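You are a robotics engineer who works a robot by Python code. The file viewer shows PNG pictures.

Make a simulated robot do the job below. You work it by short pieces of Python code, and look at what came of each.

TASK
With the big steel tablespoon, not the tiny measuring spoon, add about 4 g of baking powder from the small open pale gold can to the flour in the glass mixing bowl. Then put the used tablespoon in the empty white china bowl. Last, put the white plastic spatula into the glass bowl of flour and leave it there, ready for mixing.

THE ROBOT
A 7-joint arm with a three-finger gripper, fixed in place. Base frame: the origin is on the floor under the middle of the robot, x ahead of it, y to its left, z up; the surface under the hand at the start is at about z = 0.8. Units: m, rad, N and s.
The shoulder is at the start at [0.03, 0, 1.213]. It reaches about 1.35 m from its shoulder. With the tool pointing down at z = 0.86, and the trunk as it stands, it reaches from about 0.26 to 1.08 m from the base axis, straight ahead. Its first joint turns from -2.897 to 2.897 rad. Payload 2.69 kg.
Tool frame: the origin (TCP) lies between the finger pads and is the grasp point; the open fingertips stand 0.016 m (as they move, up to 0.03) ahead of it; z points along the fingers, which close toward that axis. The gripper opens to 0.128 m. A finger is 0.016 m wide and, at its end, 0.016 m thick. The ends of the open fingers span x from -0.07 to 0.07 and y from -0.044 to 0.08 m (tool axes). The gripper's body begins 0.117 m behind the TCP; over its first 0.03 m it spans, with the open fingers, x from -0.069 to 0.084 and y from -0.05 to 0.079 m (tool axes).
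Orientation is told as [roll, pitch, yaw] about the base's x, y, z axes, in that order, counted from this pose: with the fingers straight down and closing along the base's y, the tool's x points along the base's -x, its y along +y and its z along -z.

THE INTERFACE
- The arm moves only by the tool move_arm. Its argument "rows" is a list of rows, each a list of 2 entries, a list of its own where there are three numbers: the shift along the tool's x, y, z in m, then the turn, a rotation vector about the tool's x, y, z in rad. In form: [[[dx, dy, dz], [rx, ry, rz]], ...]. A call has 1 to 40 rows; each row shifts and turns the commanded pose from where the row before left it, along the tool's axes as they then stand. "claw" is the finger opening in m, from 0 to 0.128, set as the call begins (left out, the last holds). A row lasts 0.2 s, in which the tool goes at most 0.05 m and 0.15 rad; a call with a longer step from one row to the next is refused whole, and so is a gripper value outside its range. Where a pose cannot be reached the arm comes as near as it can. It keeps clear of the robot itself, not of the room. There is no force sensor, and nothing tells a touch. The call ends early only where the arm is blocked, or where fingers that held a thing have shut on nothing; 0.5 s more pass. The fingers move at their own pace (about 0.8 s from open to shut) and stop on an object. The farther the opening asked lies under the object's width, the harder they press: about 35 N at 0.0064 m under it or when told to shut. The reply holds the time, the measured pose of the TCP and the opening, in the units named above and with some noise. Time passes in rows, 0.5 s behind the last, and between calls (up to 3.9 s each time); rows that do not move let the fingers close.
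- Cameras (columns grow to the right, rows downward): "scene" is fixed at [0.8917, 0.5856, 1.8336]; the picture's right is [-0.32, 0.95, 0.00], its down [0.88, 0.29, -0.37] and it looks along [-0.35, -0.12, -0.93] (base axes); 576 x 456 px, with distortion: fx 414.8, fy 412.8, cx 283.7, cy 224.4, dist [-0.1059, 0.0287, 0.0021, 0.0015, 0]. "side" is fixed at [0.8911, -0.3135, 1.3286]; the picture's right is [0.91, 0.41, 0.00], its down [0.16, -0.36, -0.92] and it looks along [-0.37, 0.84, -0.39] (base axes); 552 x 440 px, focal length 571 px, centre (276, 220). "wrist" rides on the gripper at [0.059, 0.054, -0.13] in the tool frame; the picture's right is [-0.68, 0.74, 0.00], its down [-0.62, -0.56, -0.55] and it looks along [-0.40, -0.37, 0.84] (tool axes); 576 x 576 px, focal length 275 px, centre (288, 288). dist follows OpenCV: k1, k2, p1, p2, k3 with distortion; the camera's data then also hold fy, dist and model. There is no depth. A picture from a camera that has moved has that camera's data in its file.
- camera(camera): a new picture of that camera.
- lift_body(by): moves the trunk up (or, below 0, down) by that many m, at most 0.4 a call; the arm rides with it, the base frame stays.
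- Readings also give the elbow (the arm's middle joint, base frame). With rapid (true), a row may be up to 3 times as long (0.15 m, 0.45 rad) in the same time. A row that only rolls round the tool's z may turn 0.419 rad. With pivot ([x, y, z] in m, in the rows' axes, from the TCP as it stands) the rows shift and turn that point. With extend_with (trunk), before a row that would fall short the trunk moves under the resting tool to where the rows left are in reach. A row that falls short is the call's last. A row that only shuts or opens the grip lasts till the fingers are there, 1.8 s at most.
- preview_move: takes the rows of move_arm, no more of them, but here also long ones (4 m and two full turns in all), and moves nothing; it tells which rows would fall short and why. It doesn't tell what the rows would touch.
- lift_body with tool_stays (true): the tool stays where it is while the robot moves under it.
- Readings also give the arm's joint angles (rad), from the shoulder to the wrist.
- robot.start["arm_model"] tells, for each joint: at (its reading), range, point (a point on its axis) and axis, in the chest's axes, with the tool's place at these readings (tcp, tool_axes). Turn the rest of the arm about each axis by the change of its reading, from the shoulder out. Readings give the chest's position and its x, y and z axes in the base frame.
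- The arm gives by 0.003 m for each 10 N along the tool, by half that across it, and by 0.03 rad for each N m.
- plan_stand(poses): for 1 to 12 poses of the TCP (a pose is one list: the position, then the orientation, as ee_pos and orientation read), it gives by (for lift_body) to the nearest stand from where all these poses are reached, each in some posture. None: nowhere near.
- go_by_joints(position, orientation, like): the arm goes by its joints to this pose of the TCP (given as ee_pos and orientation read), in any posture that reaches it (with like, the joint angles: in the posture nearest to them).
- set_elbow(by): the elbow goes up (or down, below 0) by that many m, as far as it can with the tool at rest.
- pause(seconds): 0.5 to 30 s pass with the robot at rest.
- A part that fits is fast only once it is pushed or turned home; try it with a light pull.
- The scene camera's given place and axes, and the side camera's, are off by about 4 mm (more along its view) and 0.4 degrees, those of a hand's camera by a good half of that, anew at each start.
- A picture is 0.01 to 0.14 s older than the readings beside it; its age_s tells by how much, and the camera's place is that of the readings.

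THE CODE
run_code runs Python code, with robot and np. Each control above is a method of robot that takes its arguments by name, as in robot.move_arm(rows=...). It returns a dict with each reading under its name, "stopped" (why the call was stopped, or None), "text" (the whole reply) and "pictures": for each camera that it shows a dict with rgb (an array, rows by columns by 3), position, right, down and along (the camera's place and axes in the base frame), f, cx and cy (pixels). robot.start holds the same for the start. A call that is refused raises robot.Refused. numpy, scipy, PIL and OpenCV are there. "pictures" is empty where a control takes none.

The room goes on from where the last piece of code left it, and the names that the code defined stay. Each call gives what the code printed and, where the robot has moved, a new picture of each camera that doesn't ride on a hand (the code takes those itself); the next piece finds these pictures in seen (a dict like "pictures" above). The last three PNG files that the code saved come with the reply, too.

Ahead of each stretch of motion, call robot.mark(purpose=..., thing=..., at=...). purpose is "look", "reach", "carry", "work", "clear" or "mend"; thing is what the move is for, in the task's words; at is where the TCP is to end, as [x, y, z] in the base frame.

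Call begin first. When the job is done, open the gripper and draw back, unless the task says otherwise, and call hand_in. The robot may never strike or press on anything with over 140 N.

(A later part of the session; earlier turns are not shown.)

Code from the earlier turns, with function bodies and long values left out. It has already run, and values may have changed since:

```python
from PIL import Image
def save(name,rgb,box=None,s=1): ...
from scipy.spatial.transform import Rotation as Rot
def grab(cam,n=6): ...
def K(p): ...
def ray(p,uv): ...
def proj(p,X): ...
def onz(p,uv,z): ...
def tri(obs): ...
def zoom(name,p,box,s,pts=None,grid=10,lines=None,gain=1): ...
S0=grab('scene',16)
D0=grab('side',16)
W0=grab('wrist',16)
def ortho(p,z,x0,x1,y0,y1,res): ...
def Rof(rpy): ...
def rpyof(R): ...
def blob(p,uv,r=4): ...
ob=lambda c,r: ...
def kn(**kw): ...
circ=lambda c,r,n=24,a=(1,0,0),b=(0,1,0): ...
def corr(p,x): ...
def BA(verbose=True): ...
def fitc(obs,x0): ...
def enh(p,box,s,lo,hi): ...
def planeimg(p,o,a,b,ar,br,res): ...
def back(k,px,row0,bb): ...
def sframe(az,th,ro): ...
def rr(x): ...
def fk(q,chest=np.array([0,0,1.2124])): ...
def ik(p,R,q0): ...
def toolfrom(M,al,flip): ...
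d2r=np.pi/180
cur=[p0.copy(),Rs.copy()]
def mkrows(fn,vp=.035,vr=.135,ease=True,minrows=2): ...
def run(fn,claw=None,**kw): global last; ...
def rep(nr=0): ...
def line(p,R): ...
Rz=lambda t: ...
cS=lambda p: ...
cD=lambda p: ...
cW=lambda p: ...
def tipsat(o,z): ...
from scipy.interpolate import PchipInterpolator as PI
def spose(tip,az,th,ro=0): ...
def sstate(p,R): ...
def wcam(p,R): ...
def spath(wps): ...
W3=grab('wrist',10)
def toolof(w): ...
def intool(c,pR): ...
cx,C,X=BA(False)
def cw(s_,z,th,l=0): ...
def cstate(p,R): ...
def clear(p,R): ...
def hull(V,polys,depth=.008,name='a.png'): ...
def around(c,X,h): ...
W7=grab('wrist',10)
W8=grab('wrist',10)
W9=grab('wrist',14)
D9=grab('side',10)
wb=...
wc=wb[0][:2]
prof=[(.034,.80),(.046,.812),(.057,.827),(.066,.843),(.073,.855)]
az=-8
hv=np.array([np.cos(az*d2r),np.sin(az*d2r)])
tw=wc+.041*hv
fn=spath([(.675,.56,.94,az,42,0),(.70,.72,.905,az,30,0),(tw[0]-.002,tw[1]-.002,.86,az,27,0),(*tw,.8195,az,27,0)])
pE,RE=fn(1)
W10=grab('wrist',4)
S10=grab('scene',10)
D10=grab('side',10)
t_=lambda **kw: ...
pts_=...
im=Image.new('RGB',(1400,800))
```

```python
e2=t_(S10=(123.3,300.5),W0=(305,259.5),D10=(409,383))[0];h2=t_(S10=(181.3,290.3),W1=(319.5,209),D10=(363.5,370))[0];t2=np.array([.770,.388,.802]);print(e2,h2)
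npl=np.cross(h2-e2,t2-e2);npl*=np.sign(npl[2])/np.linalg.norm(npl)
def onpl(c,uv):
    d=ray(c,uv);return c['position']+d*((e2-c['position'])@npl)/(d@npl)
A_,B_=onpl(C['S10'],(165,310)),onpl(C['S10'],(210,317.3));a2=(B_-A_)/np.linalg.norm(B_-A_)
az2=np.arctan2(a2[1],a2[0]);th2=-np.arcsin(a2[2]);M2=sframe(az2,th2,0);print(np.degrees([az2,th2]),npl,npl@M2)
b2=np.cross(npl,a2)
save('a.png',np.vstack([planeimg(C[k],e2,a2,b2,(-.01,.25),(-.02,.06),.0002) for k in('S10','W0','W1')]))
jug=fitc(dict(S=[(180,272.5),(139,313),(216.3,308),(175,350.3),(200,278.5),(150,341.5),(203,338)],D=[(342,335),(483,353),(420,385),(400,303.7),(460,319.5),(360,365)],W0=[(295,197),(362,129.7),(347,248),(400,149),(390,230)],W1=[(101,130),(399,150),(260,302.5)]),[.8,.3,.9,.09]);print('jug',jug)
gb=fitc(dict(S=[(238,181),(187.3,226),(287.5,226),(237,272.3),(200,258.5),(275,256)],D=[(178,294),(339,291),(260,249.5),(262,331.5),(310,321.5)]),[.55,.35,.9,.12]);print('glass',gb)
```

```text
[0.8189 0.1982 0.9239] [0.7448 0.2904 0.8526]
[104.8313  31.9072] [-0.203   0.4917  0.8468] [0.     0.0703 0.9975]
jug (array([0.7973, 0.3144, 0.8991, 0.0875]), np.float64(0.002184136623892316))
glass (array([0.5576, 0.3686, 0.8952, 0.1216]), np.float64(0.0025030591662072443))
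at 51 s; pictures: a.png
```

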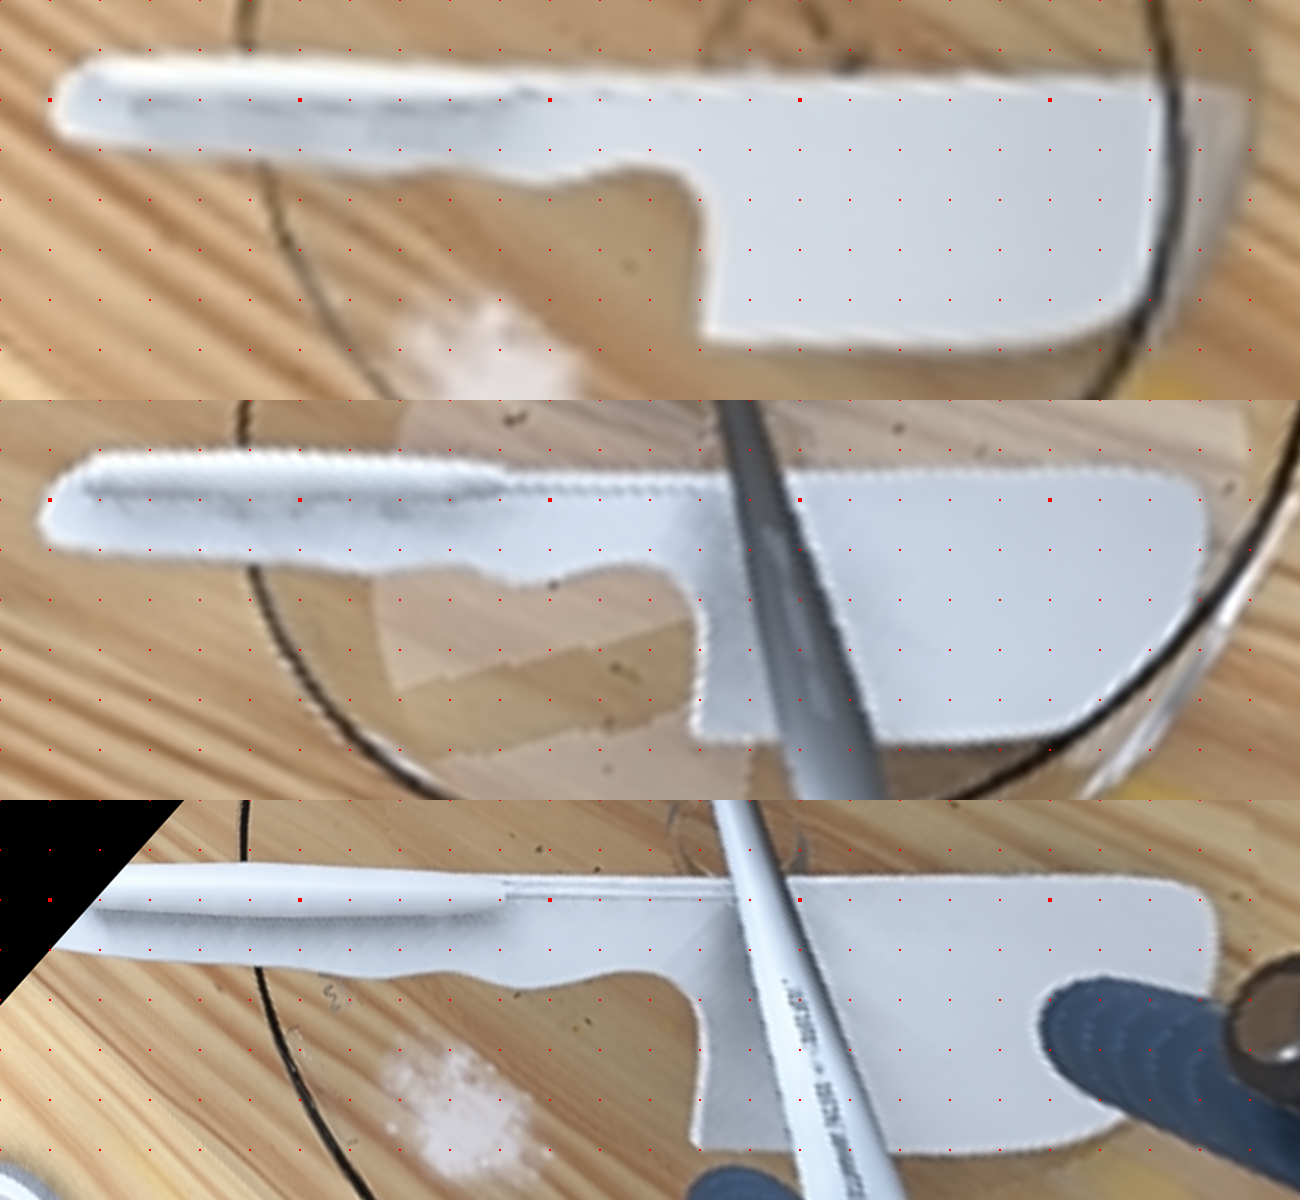

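```python
robot.mark(purpose='clear',thing='used tablespoon in the white china bowl',at=(cur[0]+[0,0,.07]).tolist())
last=robot.move_arm(rows=[[[0,0,0],[0,0,0]]],claw=0.04);rep()
AL2=70*d2r;M2=np.stack([a2,b2,npl],1);M2=sframe(az2,th2,-3*d2r)
Rg2=toolfrom(M2,AL2,0)
g2=e2+.104*a2+.0057*b2
pg2=g2-.011*Rg2[:,2]-.0072*Rg2[:,1];pre2=pg2-.065*Rg2[:,2]
def gpath(ps,R,t0=0.,t1=1.):
    W=np.vstack([cur[0]]+ps);d=np.r_[0,np.cumsum(np.linalg.norm(np.diff(W,axis=0),axis=1))];f=PI(d/d[-1],W)
    Ra=cur[1];rv=Rot.from_matrix(Ra.T@R).as_rotvec()
    def fn(t):
        s=np.clip((t-t0)/(t1-t0),0,1);s=s*s*(3-2*s);return f(t),Ra@Rot.from_rotvec(rv*s).as_matrix()
    return fn
fn=gpath([cur[0]+[0,0,.055],cur[0]+[.03,-.07,.115],pre2+[-.035,.08,.06],pre2],Rg2,.1,.97)
print(pg2,pre2,ik(pg2,Rg2,np.array(last['joint angles'])));print(robot.preview_move(rows=mkrows(fn)[0])['text'])
robot.mark(purpose='reach',thing='white plastic spatula',at=pg2.tolist())
run(fn,claw=.054)
W11=grab('wrist',6);D11=grab('side',6);S11=grab('scene',6)
edge=[e2+s_*a2+bb*b2 for s_ in np.arange(0,.13,.01) for bb in(-.005,.016)]
zoom('a.png',cW(W11),(100,60,520,480),2.5,grid=0,pts=np.vstack([edge]+[circ(pg2+Rg2@t,.008,a=Rg2[:,0],b=Rg2[:,1]) for t in tipsat(.054,.011)]))
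zoom('b.png',S11,(230,240,440,370),5,grid=0)
zoom('c.png',cD(D11),(330,260,500,420),6,grid=0,pts=np.vstack([edge]+[circ(pg2+Rg2@t,.008,a=Rg2[:,0],b=Rg2[:,1]) for t in tipsat(.054,.029)]))
```

```text
0 rows; t 51.9 stopped None pos [0.5748 0.7761 0.8932] err [-0.0024 -0.0011 -0.0019] [-0.0029 -0.0064  0.0042] open 0.04 q [-0.956, 0.935, 0.358, 0.84, 0.007, 1.026, -2.025]
[0.7967 0.286  0.8797] [0.7902 0.2981 0.9432] (array([-0.4292,  0.6048,  0.6123,  1.1688, -0.309 ,  0.7663, -1.1989]), np.float64(0.0002493197730847568))
every row is in reach
20 rows; t 56.5 stopped None pos [0.7887 0.2965 0.9433] err [-0.0015 -0.0016  0.0001] [ 0.0033  0.0003 -0.0008] open 0.054 q [-0.443, 0.548, 0.545, 1.237, -0.29, 0.824, -1.21]
at 56 s; pictures: scene, side, a.png, b.png, c.png
```

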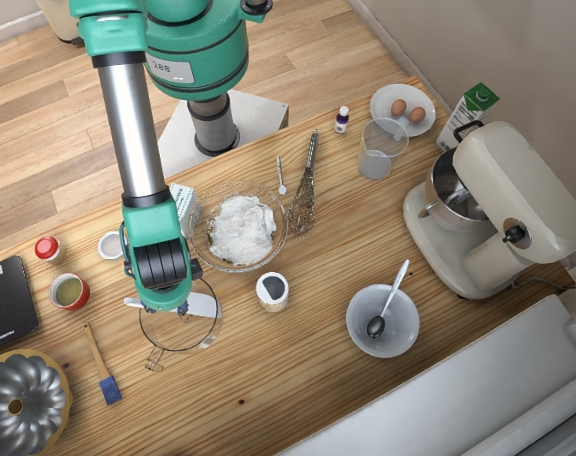

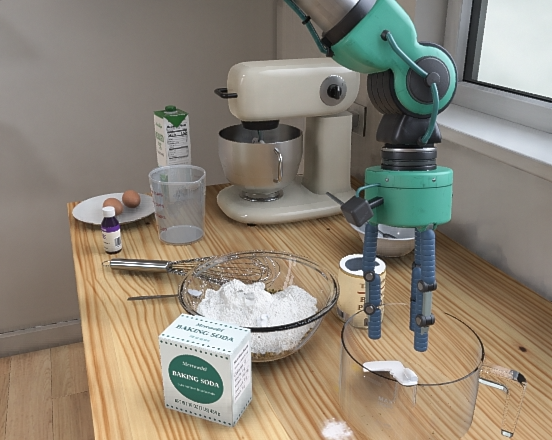

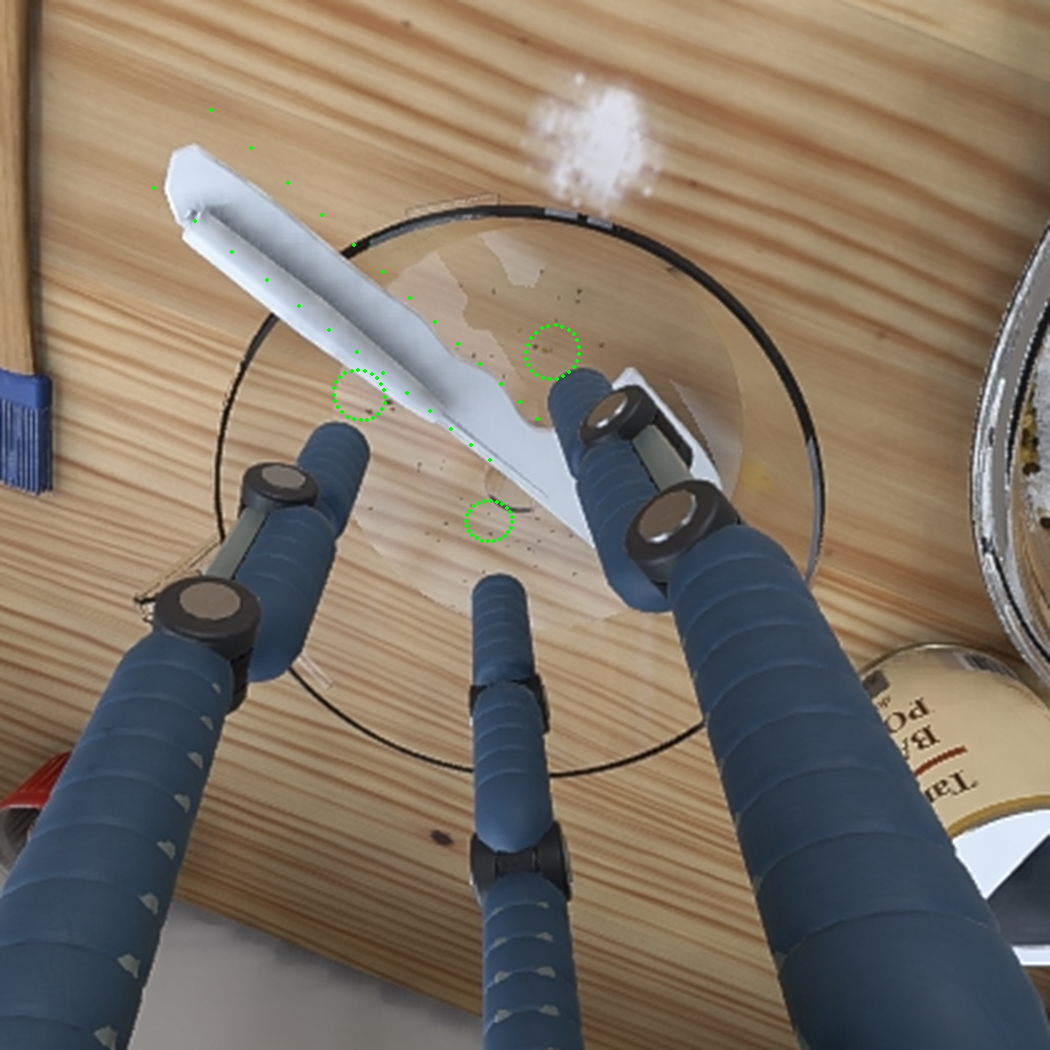

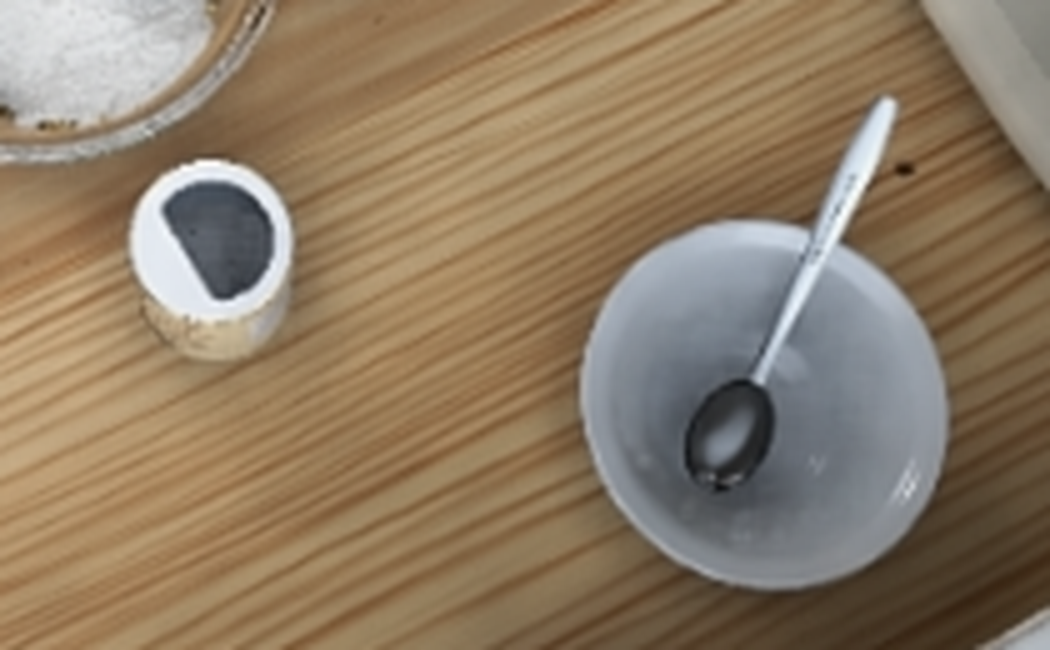

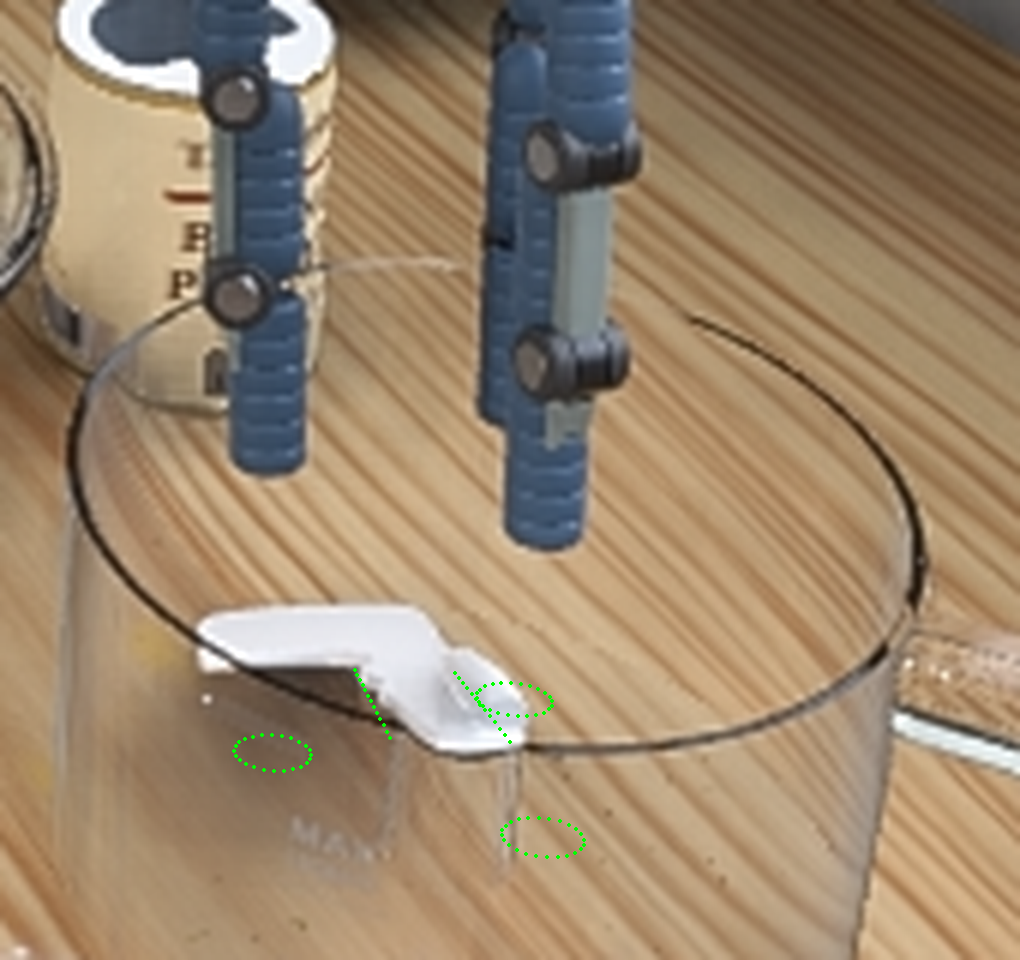

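```python
pg2b=pg2-.0012*Rg2[:,1]+[.001,.001,0]
robot.mark(purpose='reach',thing='white plastic spatula',at=pg2b.tolist())
run(line(pg2b,Rg2),vp=.017)
last=robot.move_arm(rows=[[[0,0,0],[0,0,0]]],claw=0.024);rep()
W12=grab('wrist',6);D12=grab('side',6);S12=grab('scene',4)
zoom('a.png',cW(W12),(60,40,520,480),2.2,grid=20,pts=edge)
zoom('b.png',cD(D12),(330,290,500,430),6,grid=10)
from scipy.ndimage import gaussian_filter as gf
zs=np.arange(.815,.892,.002);vs=[cW(W9),cW(W7),cW(W8),cD(D9),cD(D10),cS(S10)];sc=[]
for z in zs:
    I=[]
    for v in vs:
        o=ortho(v,z,.47,.65,.28,.46,.001).mean(2);h=gf(o,1.2)-gf(o,4);ok=gf((o>150)*1.,2)>.97;I.append(h/np.sqrt(gf(h*h,5)+.2)*ok)
    sc.append(gf(I[0]*I[1]+I[0]*I[2]+I[1]*I[2]+(I[0]+I[1]+I[5])*(I[3]+I[4])/2+I[0]*I[5],6))
sc=np.array(sc);H=zs[sc.argmax(0)];Q=sc.max(0)
print('x\\y ',' '.join('%4d'%y for y in range(285,460,10)))
for i in range(5,180,10): print(470+i,' ',' '.join('%4d'%(H[i,j]*1000) if Q[i,j]>.7 else '   .' for j in range(5,180,10)))
```

```text
6 rows; t 58.3 stopped None pos [0.7969 0.2842 0.8803] err [-0.0019 -0.0031  0.0006] [ 0.0013 -0.0002 -0.0008] open 0.054 q [-0.426, 0.623, 0.565, 1.206, -0.312, 0.757, -1.197]
0 rows; t 59.0 stopped None pos [0.7963 0.2835 0.88  ] err [-0.0025 -0.0038  0.0003] [0.0008 0.0017 0.0008] open 0.0344 q [-0.426, 0.621, 0.567, 1.208, -0.311, 0.756, -1.197]
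x\y   285  295  305  315  325  335  345  355  365  375  385  395  405  415  425  435  445  455
475      .    .    .  831    .  857  853  853  855  855  855    .    .    .    .    .    .    .
485      .    .    .  843  855  815  851  851  855  857  863  863    .  831  857    .    .    .
495      .  831    .    .    .  841  841  847  857  859  863  863  863  857    .    .    .    .
505      .  831  851    .  885  841  841  847  857  861  861  865  865  857    .    .    .    .
515      .    .  849    .  887  825  841  849  855  861  861  865    .    .  843  849    .    .
525      .    .    .    .    .  833  833  843  851  855  865  819    .    .    .    .    .    .
535      .    .    .    .  891  889  839  843  845  851  857  819  865    .    .    .    .    .
545      .    .    .    .  885    .    .  843  847  849  857  863  839  839  835    .    .    .
555      .    .    .    .    .    .  883  843  847  849  849  857  853  841  839  841    .    .
565      .    .    .    .    .    .    .  845  847  847  851  851  851  851  847  845    .    .
575      .    .    .    .    .    .  867  845  845  847  851  851  851  851  849  847  853  853
585      .    .    .    .    .    .    .  871  845  845  847  851  851  851  851  851  853  853
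595      .    .    .    .    .    .    .    .    .  843  845  845  849  849  853  853    .    .
605      .    .    .    .    .    .    .    .    .    .  843  845  845  849    .    .    .    .
615      .    .    .    .    .    .    .    .  863    .    .  845  847  847    .    .    .    .
625      .    .    .    .    .    .    .    .    .    .    .    .    .    .    .    .    .    .
635      .    .    .    .    .    .    .    .    .    .    .    .    .    .    .    .    .    .
645      .    .    .    .    .    .    .    .    .    .    .    .    .    .    .    .    .    .
at 59 s; pictures: scene, side, a.png, b.png
```

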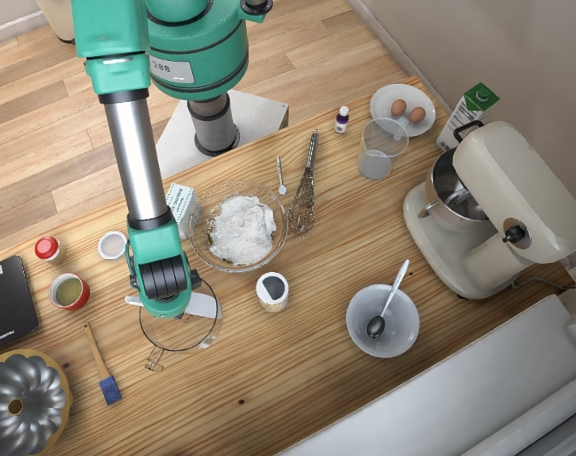

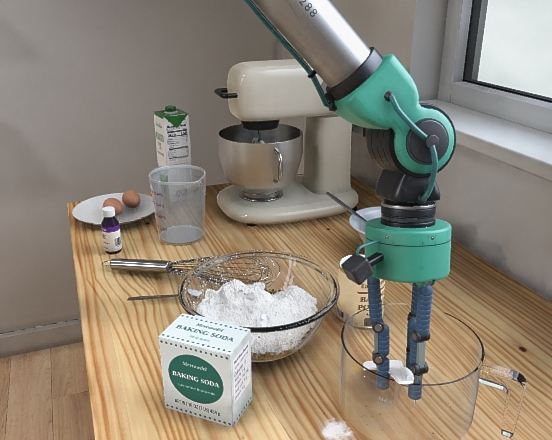

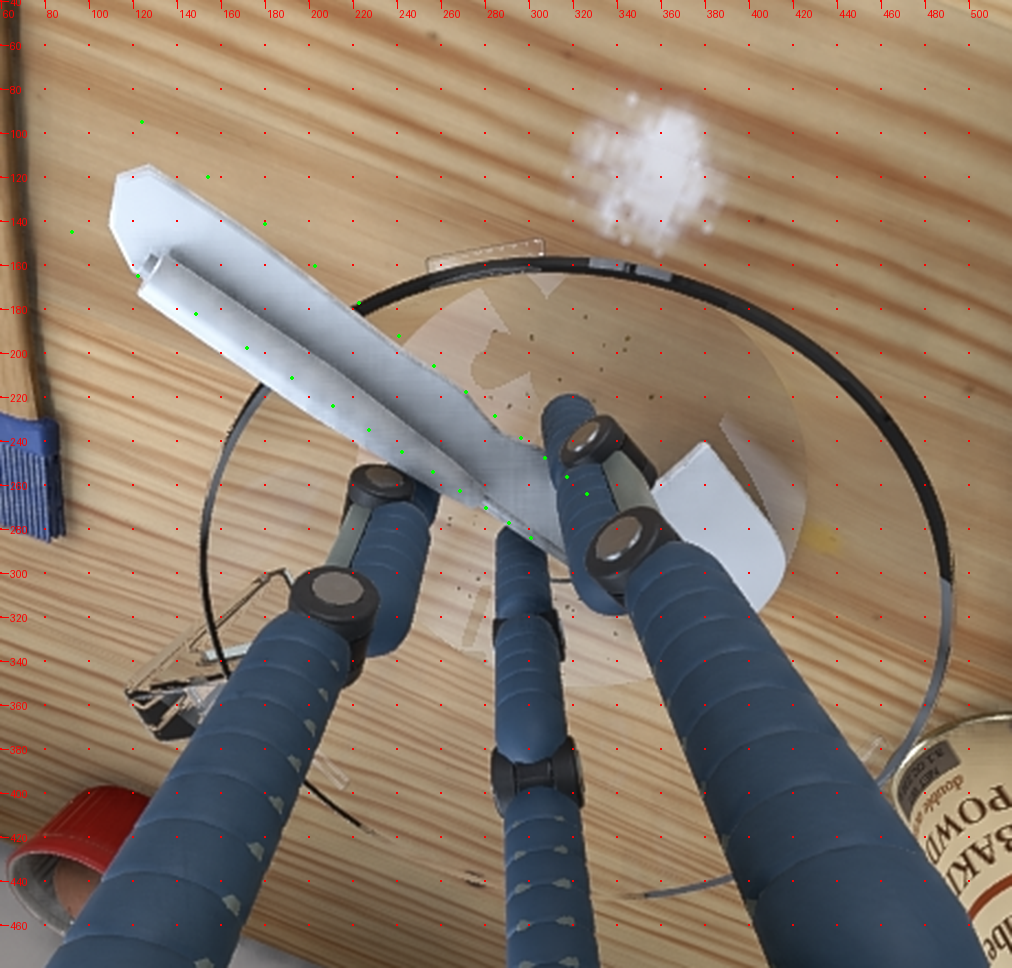

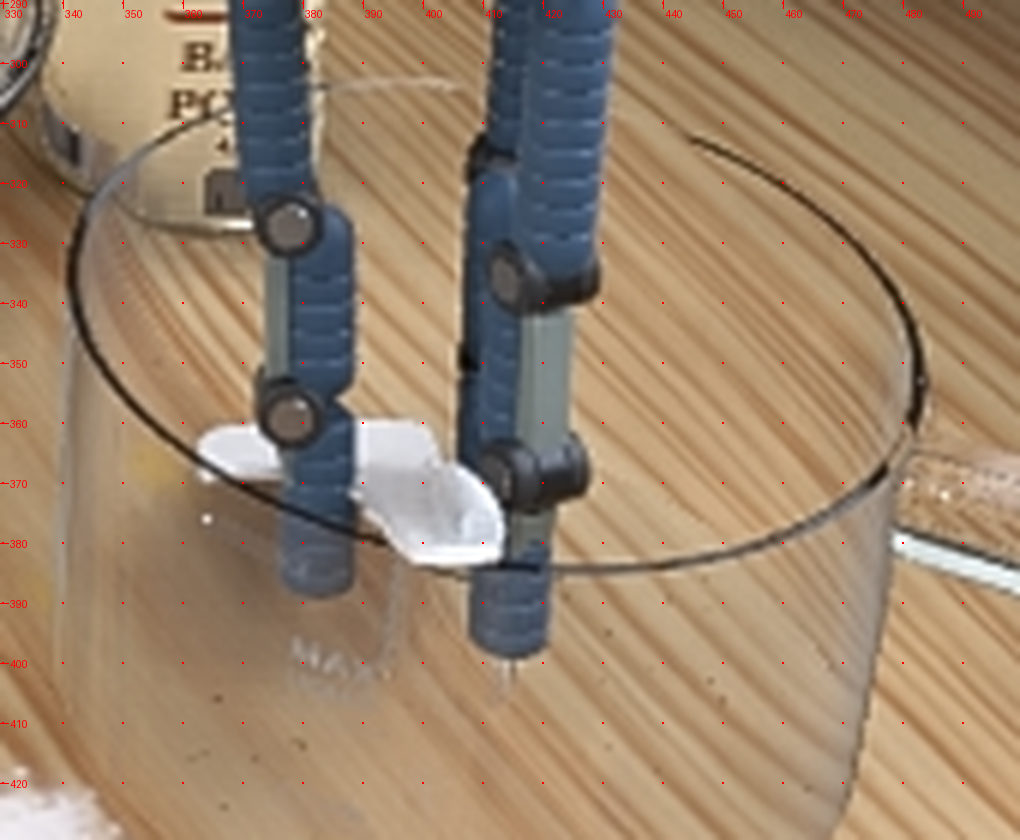

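```python
T12=toolof(W12);MT=Rg2.T@M2
gT2=np.array([0,.0063,0])+[((g2-T12[0])@T12[1])[0],0,((g2-T12[0])@T12[1])[2]];print(gT2)
endT=gT2-.104*MT[:,0]-.0057*MT[:,1];tipT=endT+.233*MT[:,0]
s0=sstate(*cur);print(s0)
azp,thp=118,15;Mp=sframe(azp*d2r,thp*d2r,0);rimP=np.array([.641,.284,.9015]);tipP=rimP+.195*Mp[:,0];print(tipP)
fn=spath([(s0[0]+.003,s0[1]-.012,.845,s0[3],31,-2),(s0[0]-.015,s0[1]-.003,.925,107,24,0),(.64,.425,.935,114,19,0),(tipP[0]+.012,tipP[1]-.008,.915,azp,16.5,0),(*(tipP+[0,0,.03]),azp,thp,0)])
robot.mark(purpose='carry',thing='white plastic spatula into the glass bowl of flour',at=spose(tipP,azp,thp)[0].tolist())
run(fn,vp=.027,vr=.1)
W13=grab('wrist',6);D13=grab('side',6);S13=grab('scene',6)
outl=np.array([(0,0),(.04,-.006),(.04,.013),(.09,-.005),(.129,.049),(.18,.05),(.21,.045),(.228,.025),(.233,.005),(.225,-.004),(.18,-.005),(.13,-.005)])
def spat(pR): return pR[0]+(endT+outl@MT[:,:2].T)@pR[1].T
pp=spat(toolof(W13));print(sstate(*toolof(W13)))
zoom('a.png',cW(W13),(40,40,576,500),2,grid=0,pts=pp)
zoom('b.png',cD(D13),(170,215,370,375),5,grid=0,pts=pp)
zoom('c.png',cS(S13),(160,170,310,290),7,grid=0,pts=pp)
```

```text
[-0.0024  0.0063  0.0115]
[  0.7707   0.3932   0.7998 104.8313  31.9072  -3.    ]
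[0.5526 0.4503 0.851 ]
14 rows; t 62.3 stopped None pos [0.6111 0.3351 0.9248] err [-0.0021 -0.0025 -0.0009] [-0.002  -0.0011 -0.0025] open 0.034 q [-0.489, 0.311, 0.663, 1.548, 0.145, 0.623, -1.688]
[  0.5477   0.4464   0.8795 118.0433  15.0323   0.1683]
at 62 s; pictures: scene, side, a.png, b.png, c.png
```

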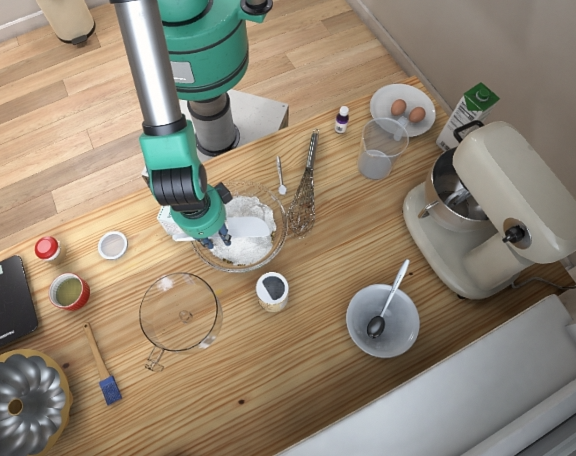

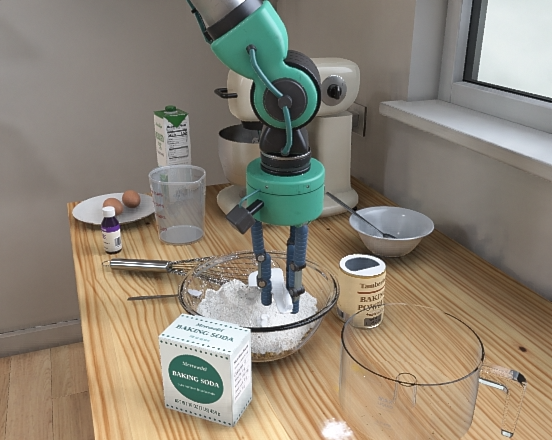

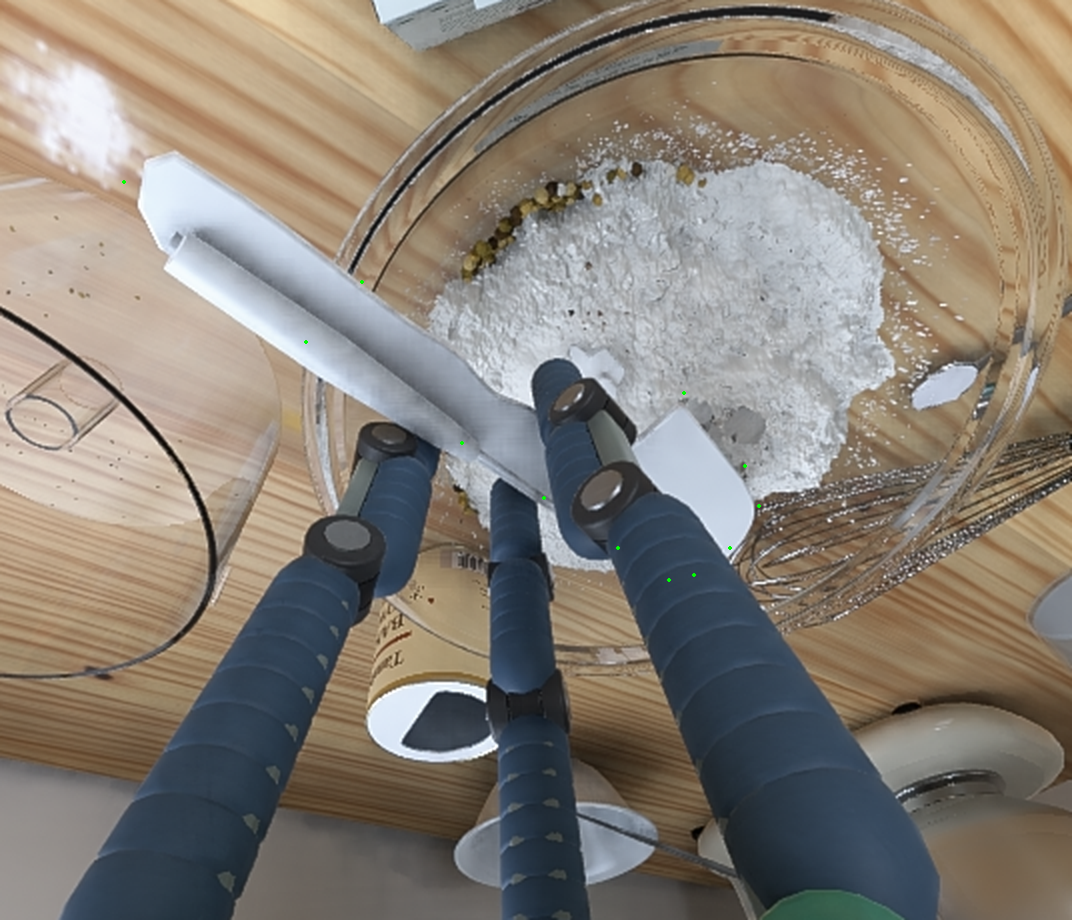

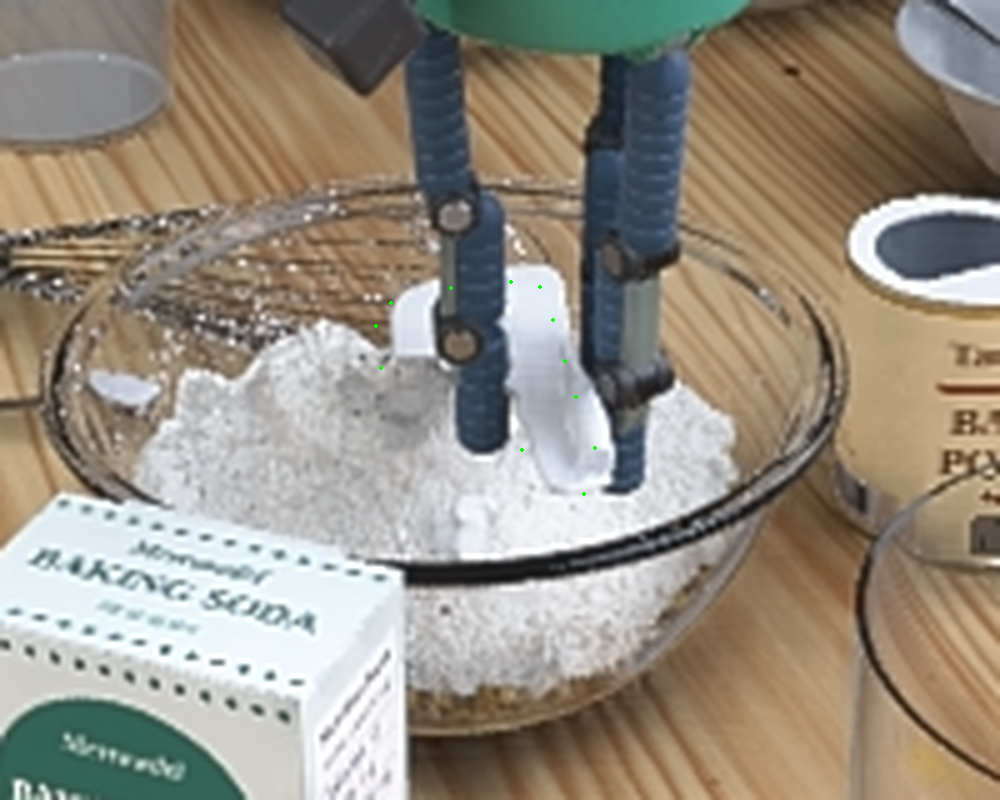

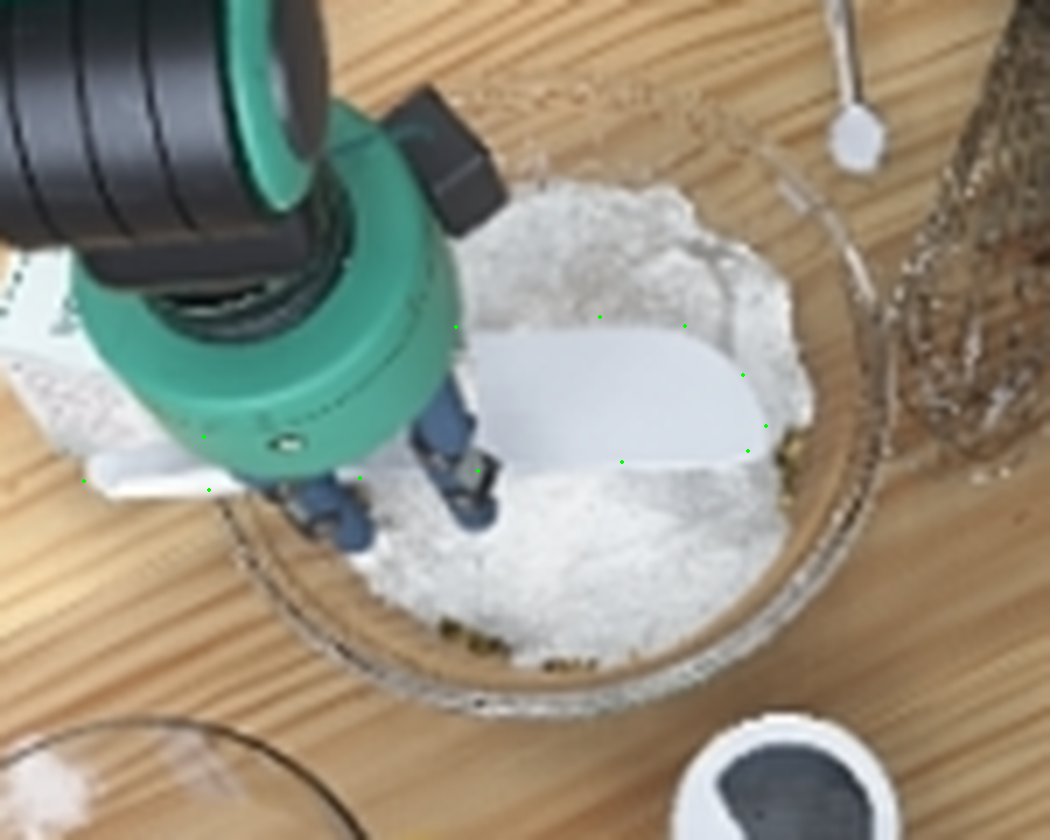

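```python
fn=spath([(tipP[0]+.002,tipP[1]+.001,.847,azp,16,0)])
robot.mark(purpose='carry',thing='white plastic spatula into the glass bowl of flour',at=fn(1)[0].tolist())
run(fn,vp=.009,vr=.05)
W14=grab('wrist',3)
if not last['stopped']:
    up=cur[0]+[.03,-.06,.2]
    robot.mark(purpose='clear',thing='white plastic spatula in the glass bowl',at=up.tolist())
    last=robot.move_arm(rows=[[[0,0,0],[0,0,0]]],claw=0.05);rep()
    W15=grab('wrist',3)
    zoom('a.png',W14,(40,40,576,500),1.8,grid=0);zoom('b.png',W15,(40,40,576,500),1.8,grid=0)
```

```text
6 rows; t 63.8 stopped None pos [0.6142 0.3384 0.8951] err [-0.0006 -0.0009  0.0012] [ 0.0039 -0.0047 -0.0029] open 0.034 q [-0.496, 0.353, 0.681, 1.527, 0.131, 0.581, -1.67]
0 rows; t 66.6 stopped None pos [0.6138 0.3385 0.8947] err [-0.001  -0.0008  0.0008] [ 0.0039 -0.0047 -0.0019] open 0.0495 q [-0.496, 0.353, 0.681, 1.527, 0.131, 0.579, -1.672]
at 69 s; pictures: scene, side, a.png, b.png
```

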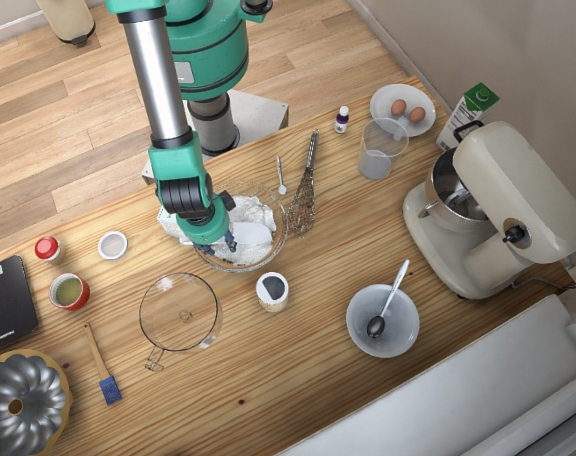

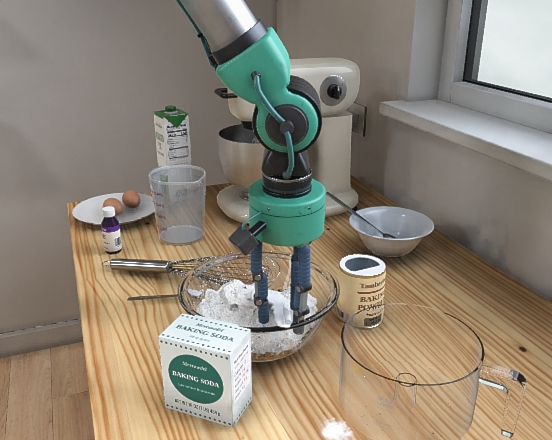

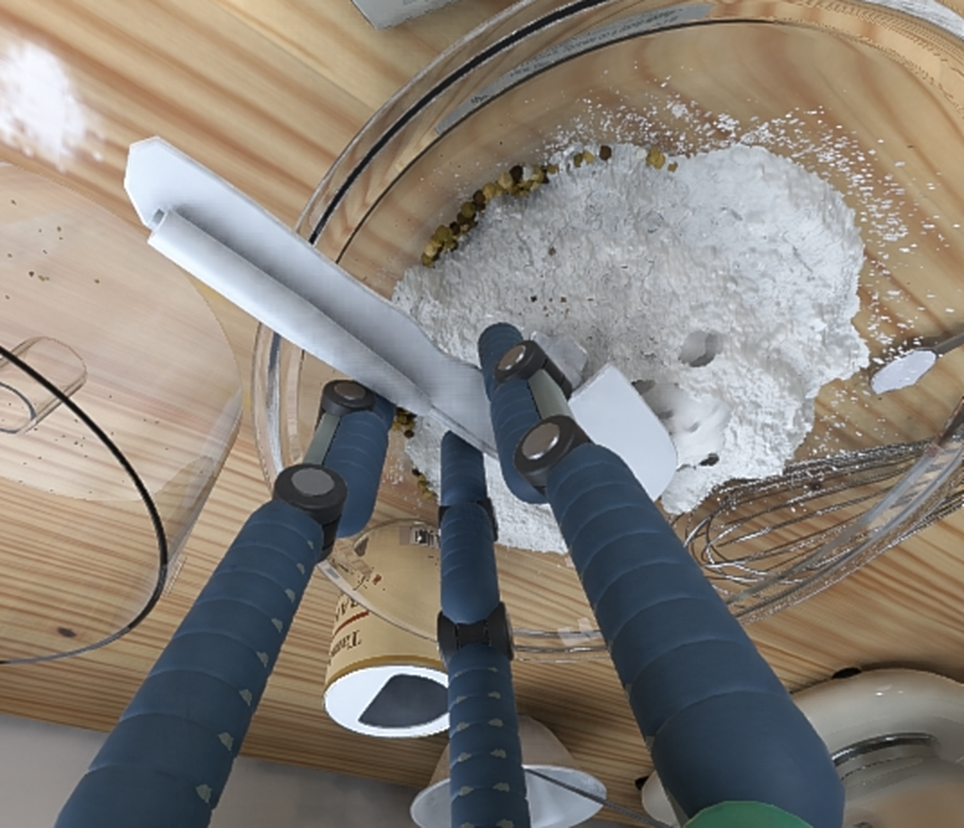

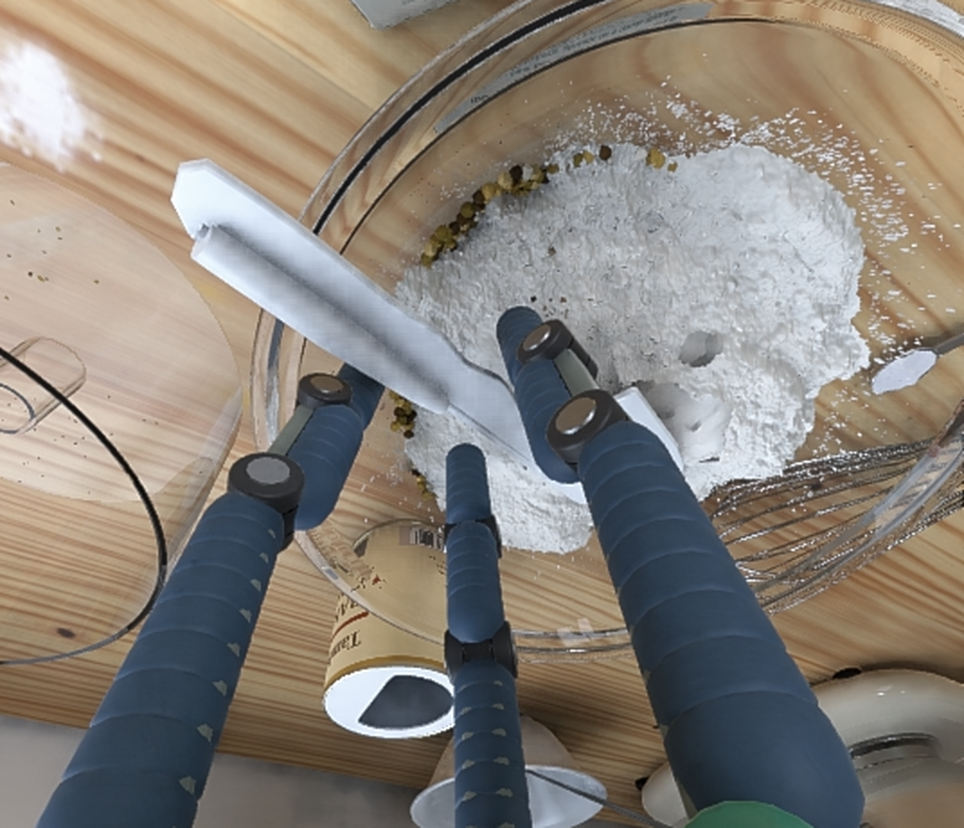

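```python
robot.mark(purpose='clear',thing='white plastic spatula in the glass bowl',at=up.tolist())
run(gpath([cur[0]-.06*cur[1][:,2],up],cur[1]),vp=.03)
W16=grab('wrist',4);D16=grab('side',6);S16=grab('scene',6)
zoom('a.png',W16,(0,0,576,576),1.8,grid=0)
im=Image.new('RGB',(1152,900));im.paste(enh(S0,(0,0,576,456),1,0,255),(0,0));im.paste(enh(S16,(0,0,576,456),1,0,255),(576,0))
im.paste(Image.fromarray(np.clip(np.abs(S16['rgb']-S0['rgb'])*3,0,255).astype('uint8')),(0,456));im.paste(Image.fromarray(np.clip(np.abs(D16['rgb']-D0['rgb'])*3,0,255).astype('uint8')),(576,456));im.save('b.png')
zoom('c.png',D16,(150,180,450,390),4,grid=0)
```

```text
9 rows; t 71.6 stopped None pos [0.6447 0.2775 1.0953] err [-0.0001 -0.0018  0.0014] [-0.0011 -0.0017 -0.0036] open 0.0495 q [-0.394, 0.159, 0.543, 1.566, 0.089, 0.88, -1.719]
at 72 s; pictures: scene, side, a.png, b.png, c.png
```

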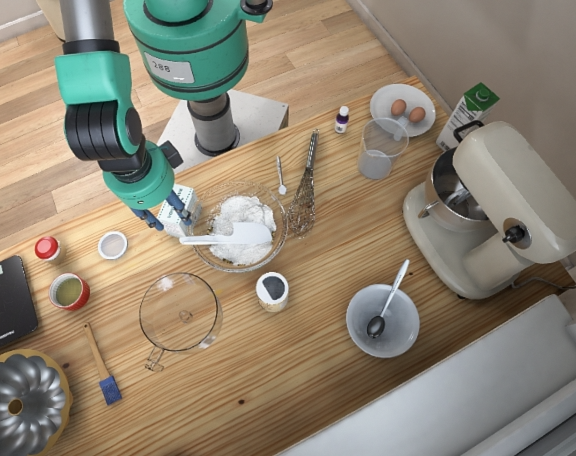

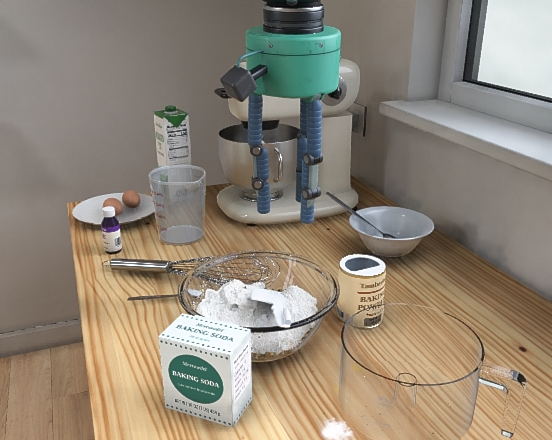

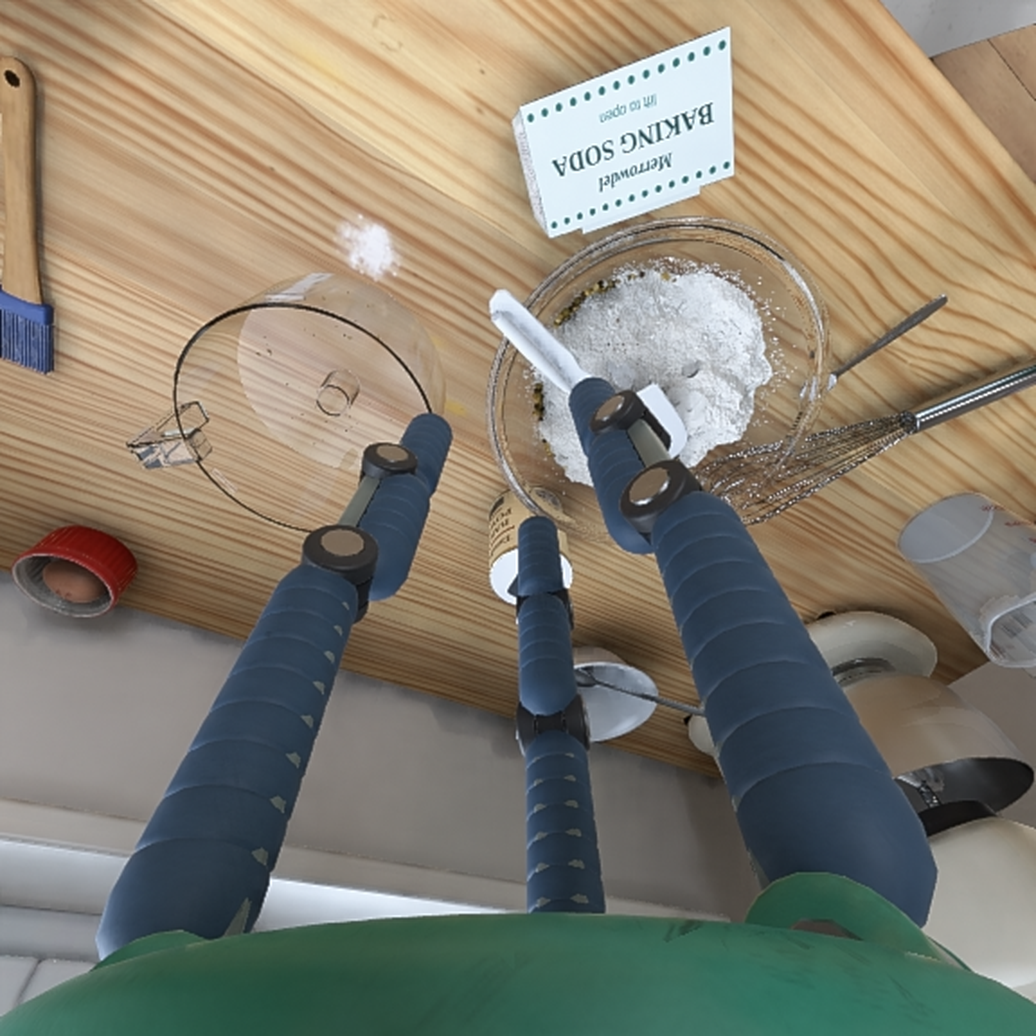

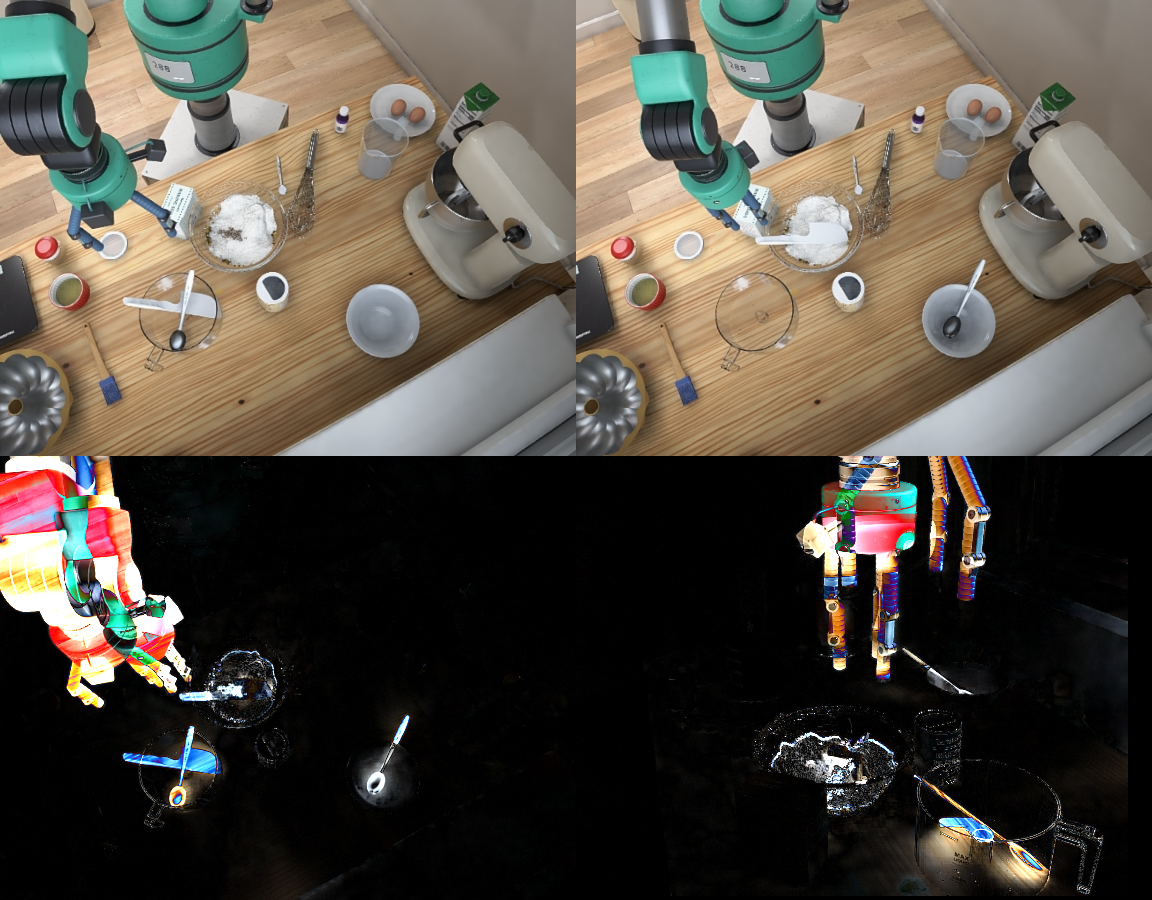

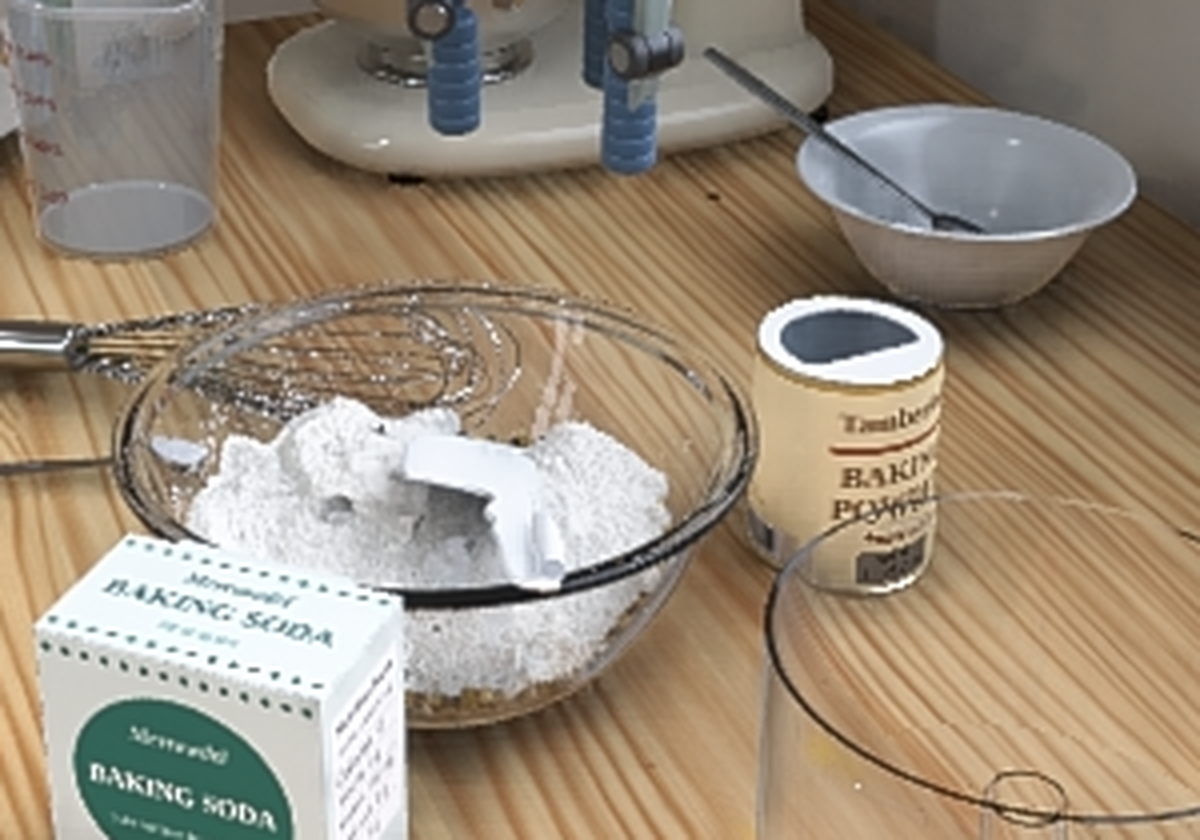

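Request:
hand_in()

```text
Handed in.
```

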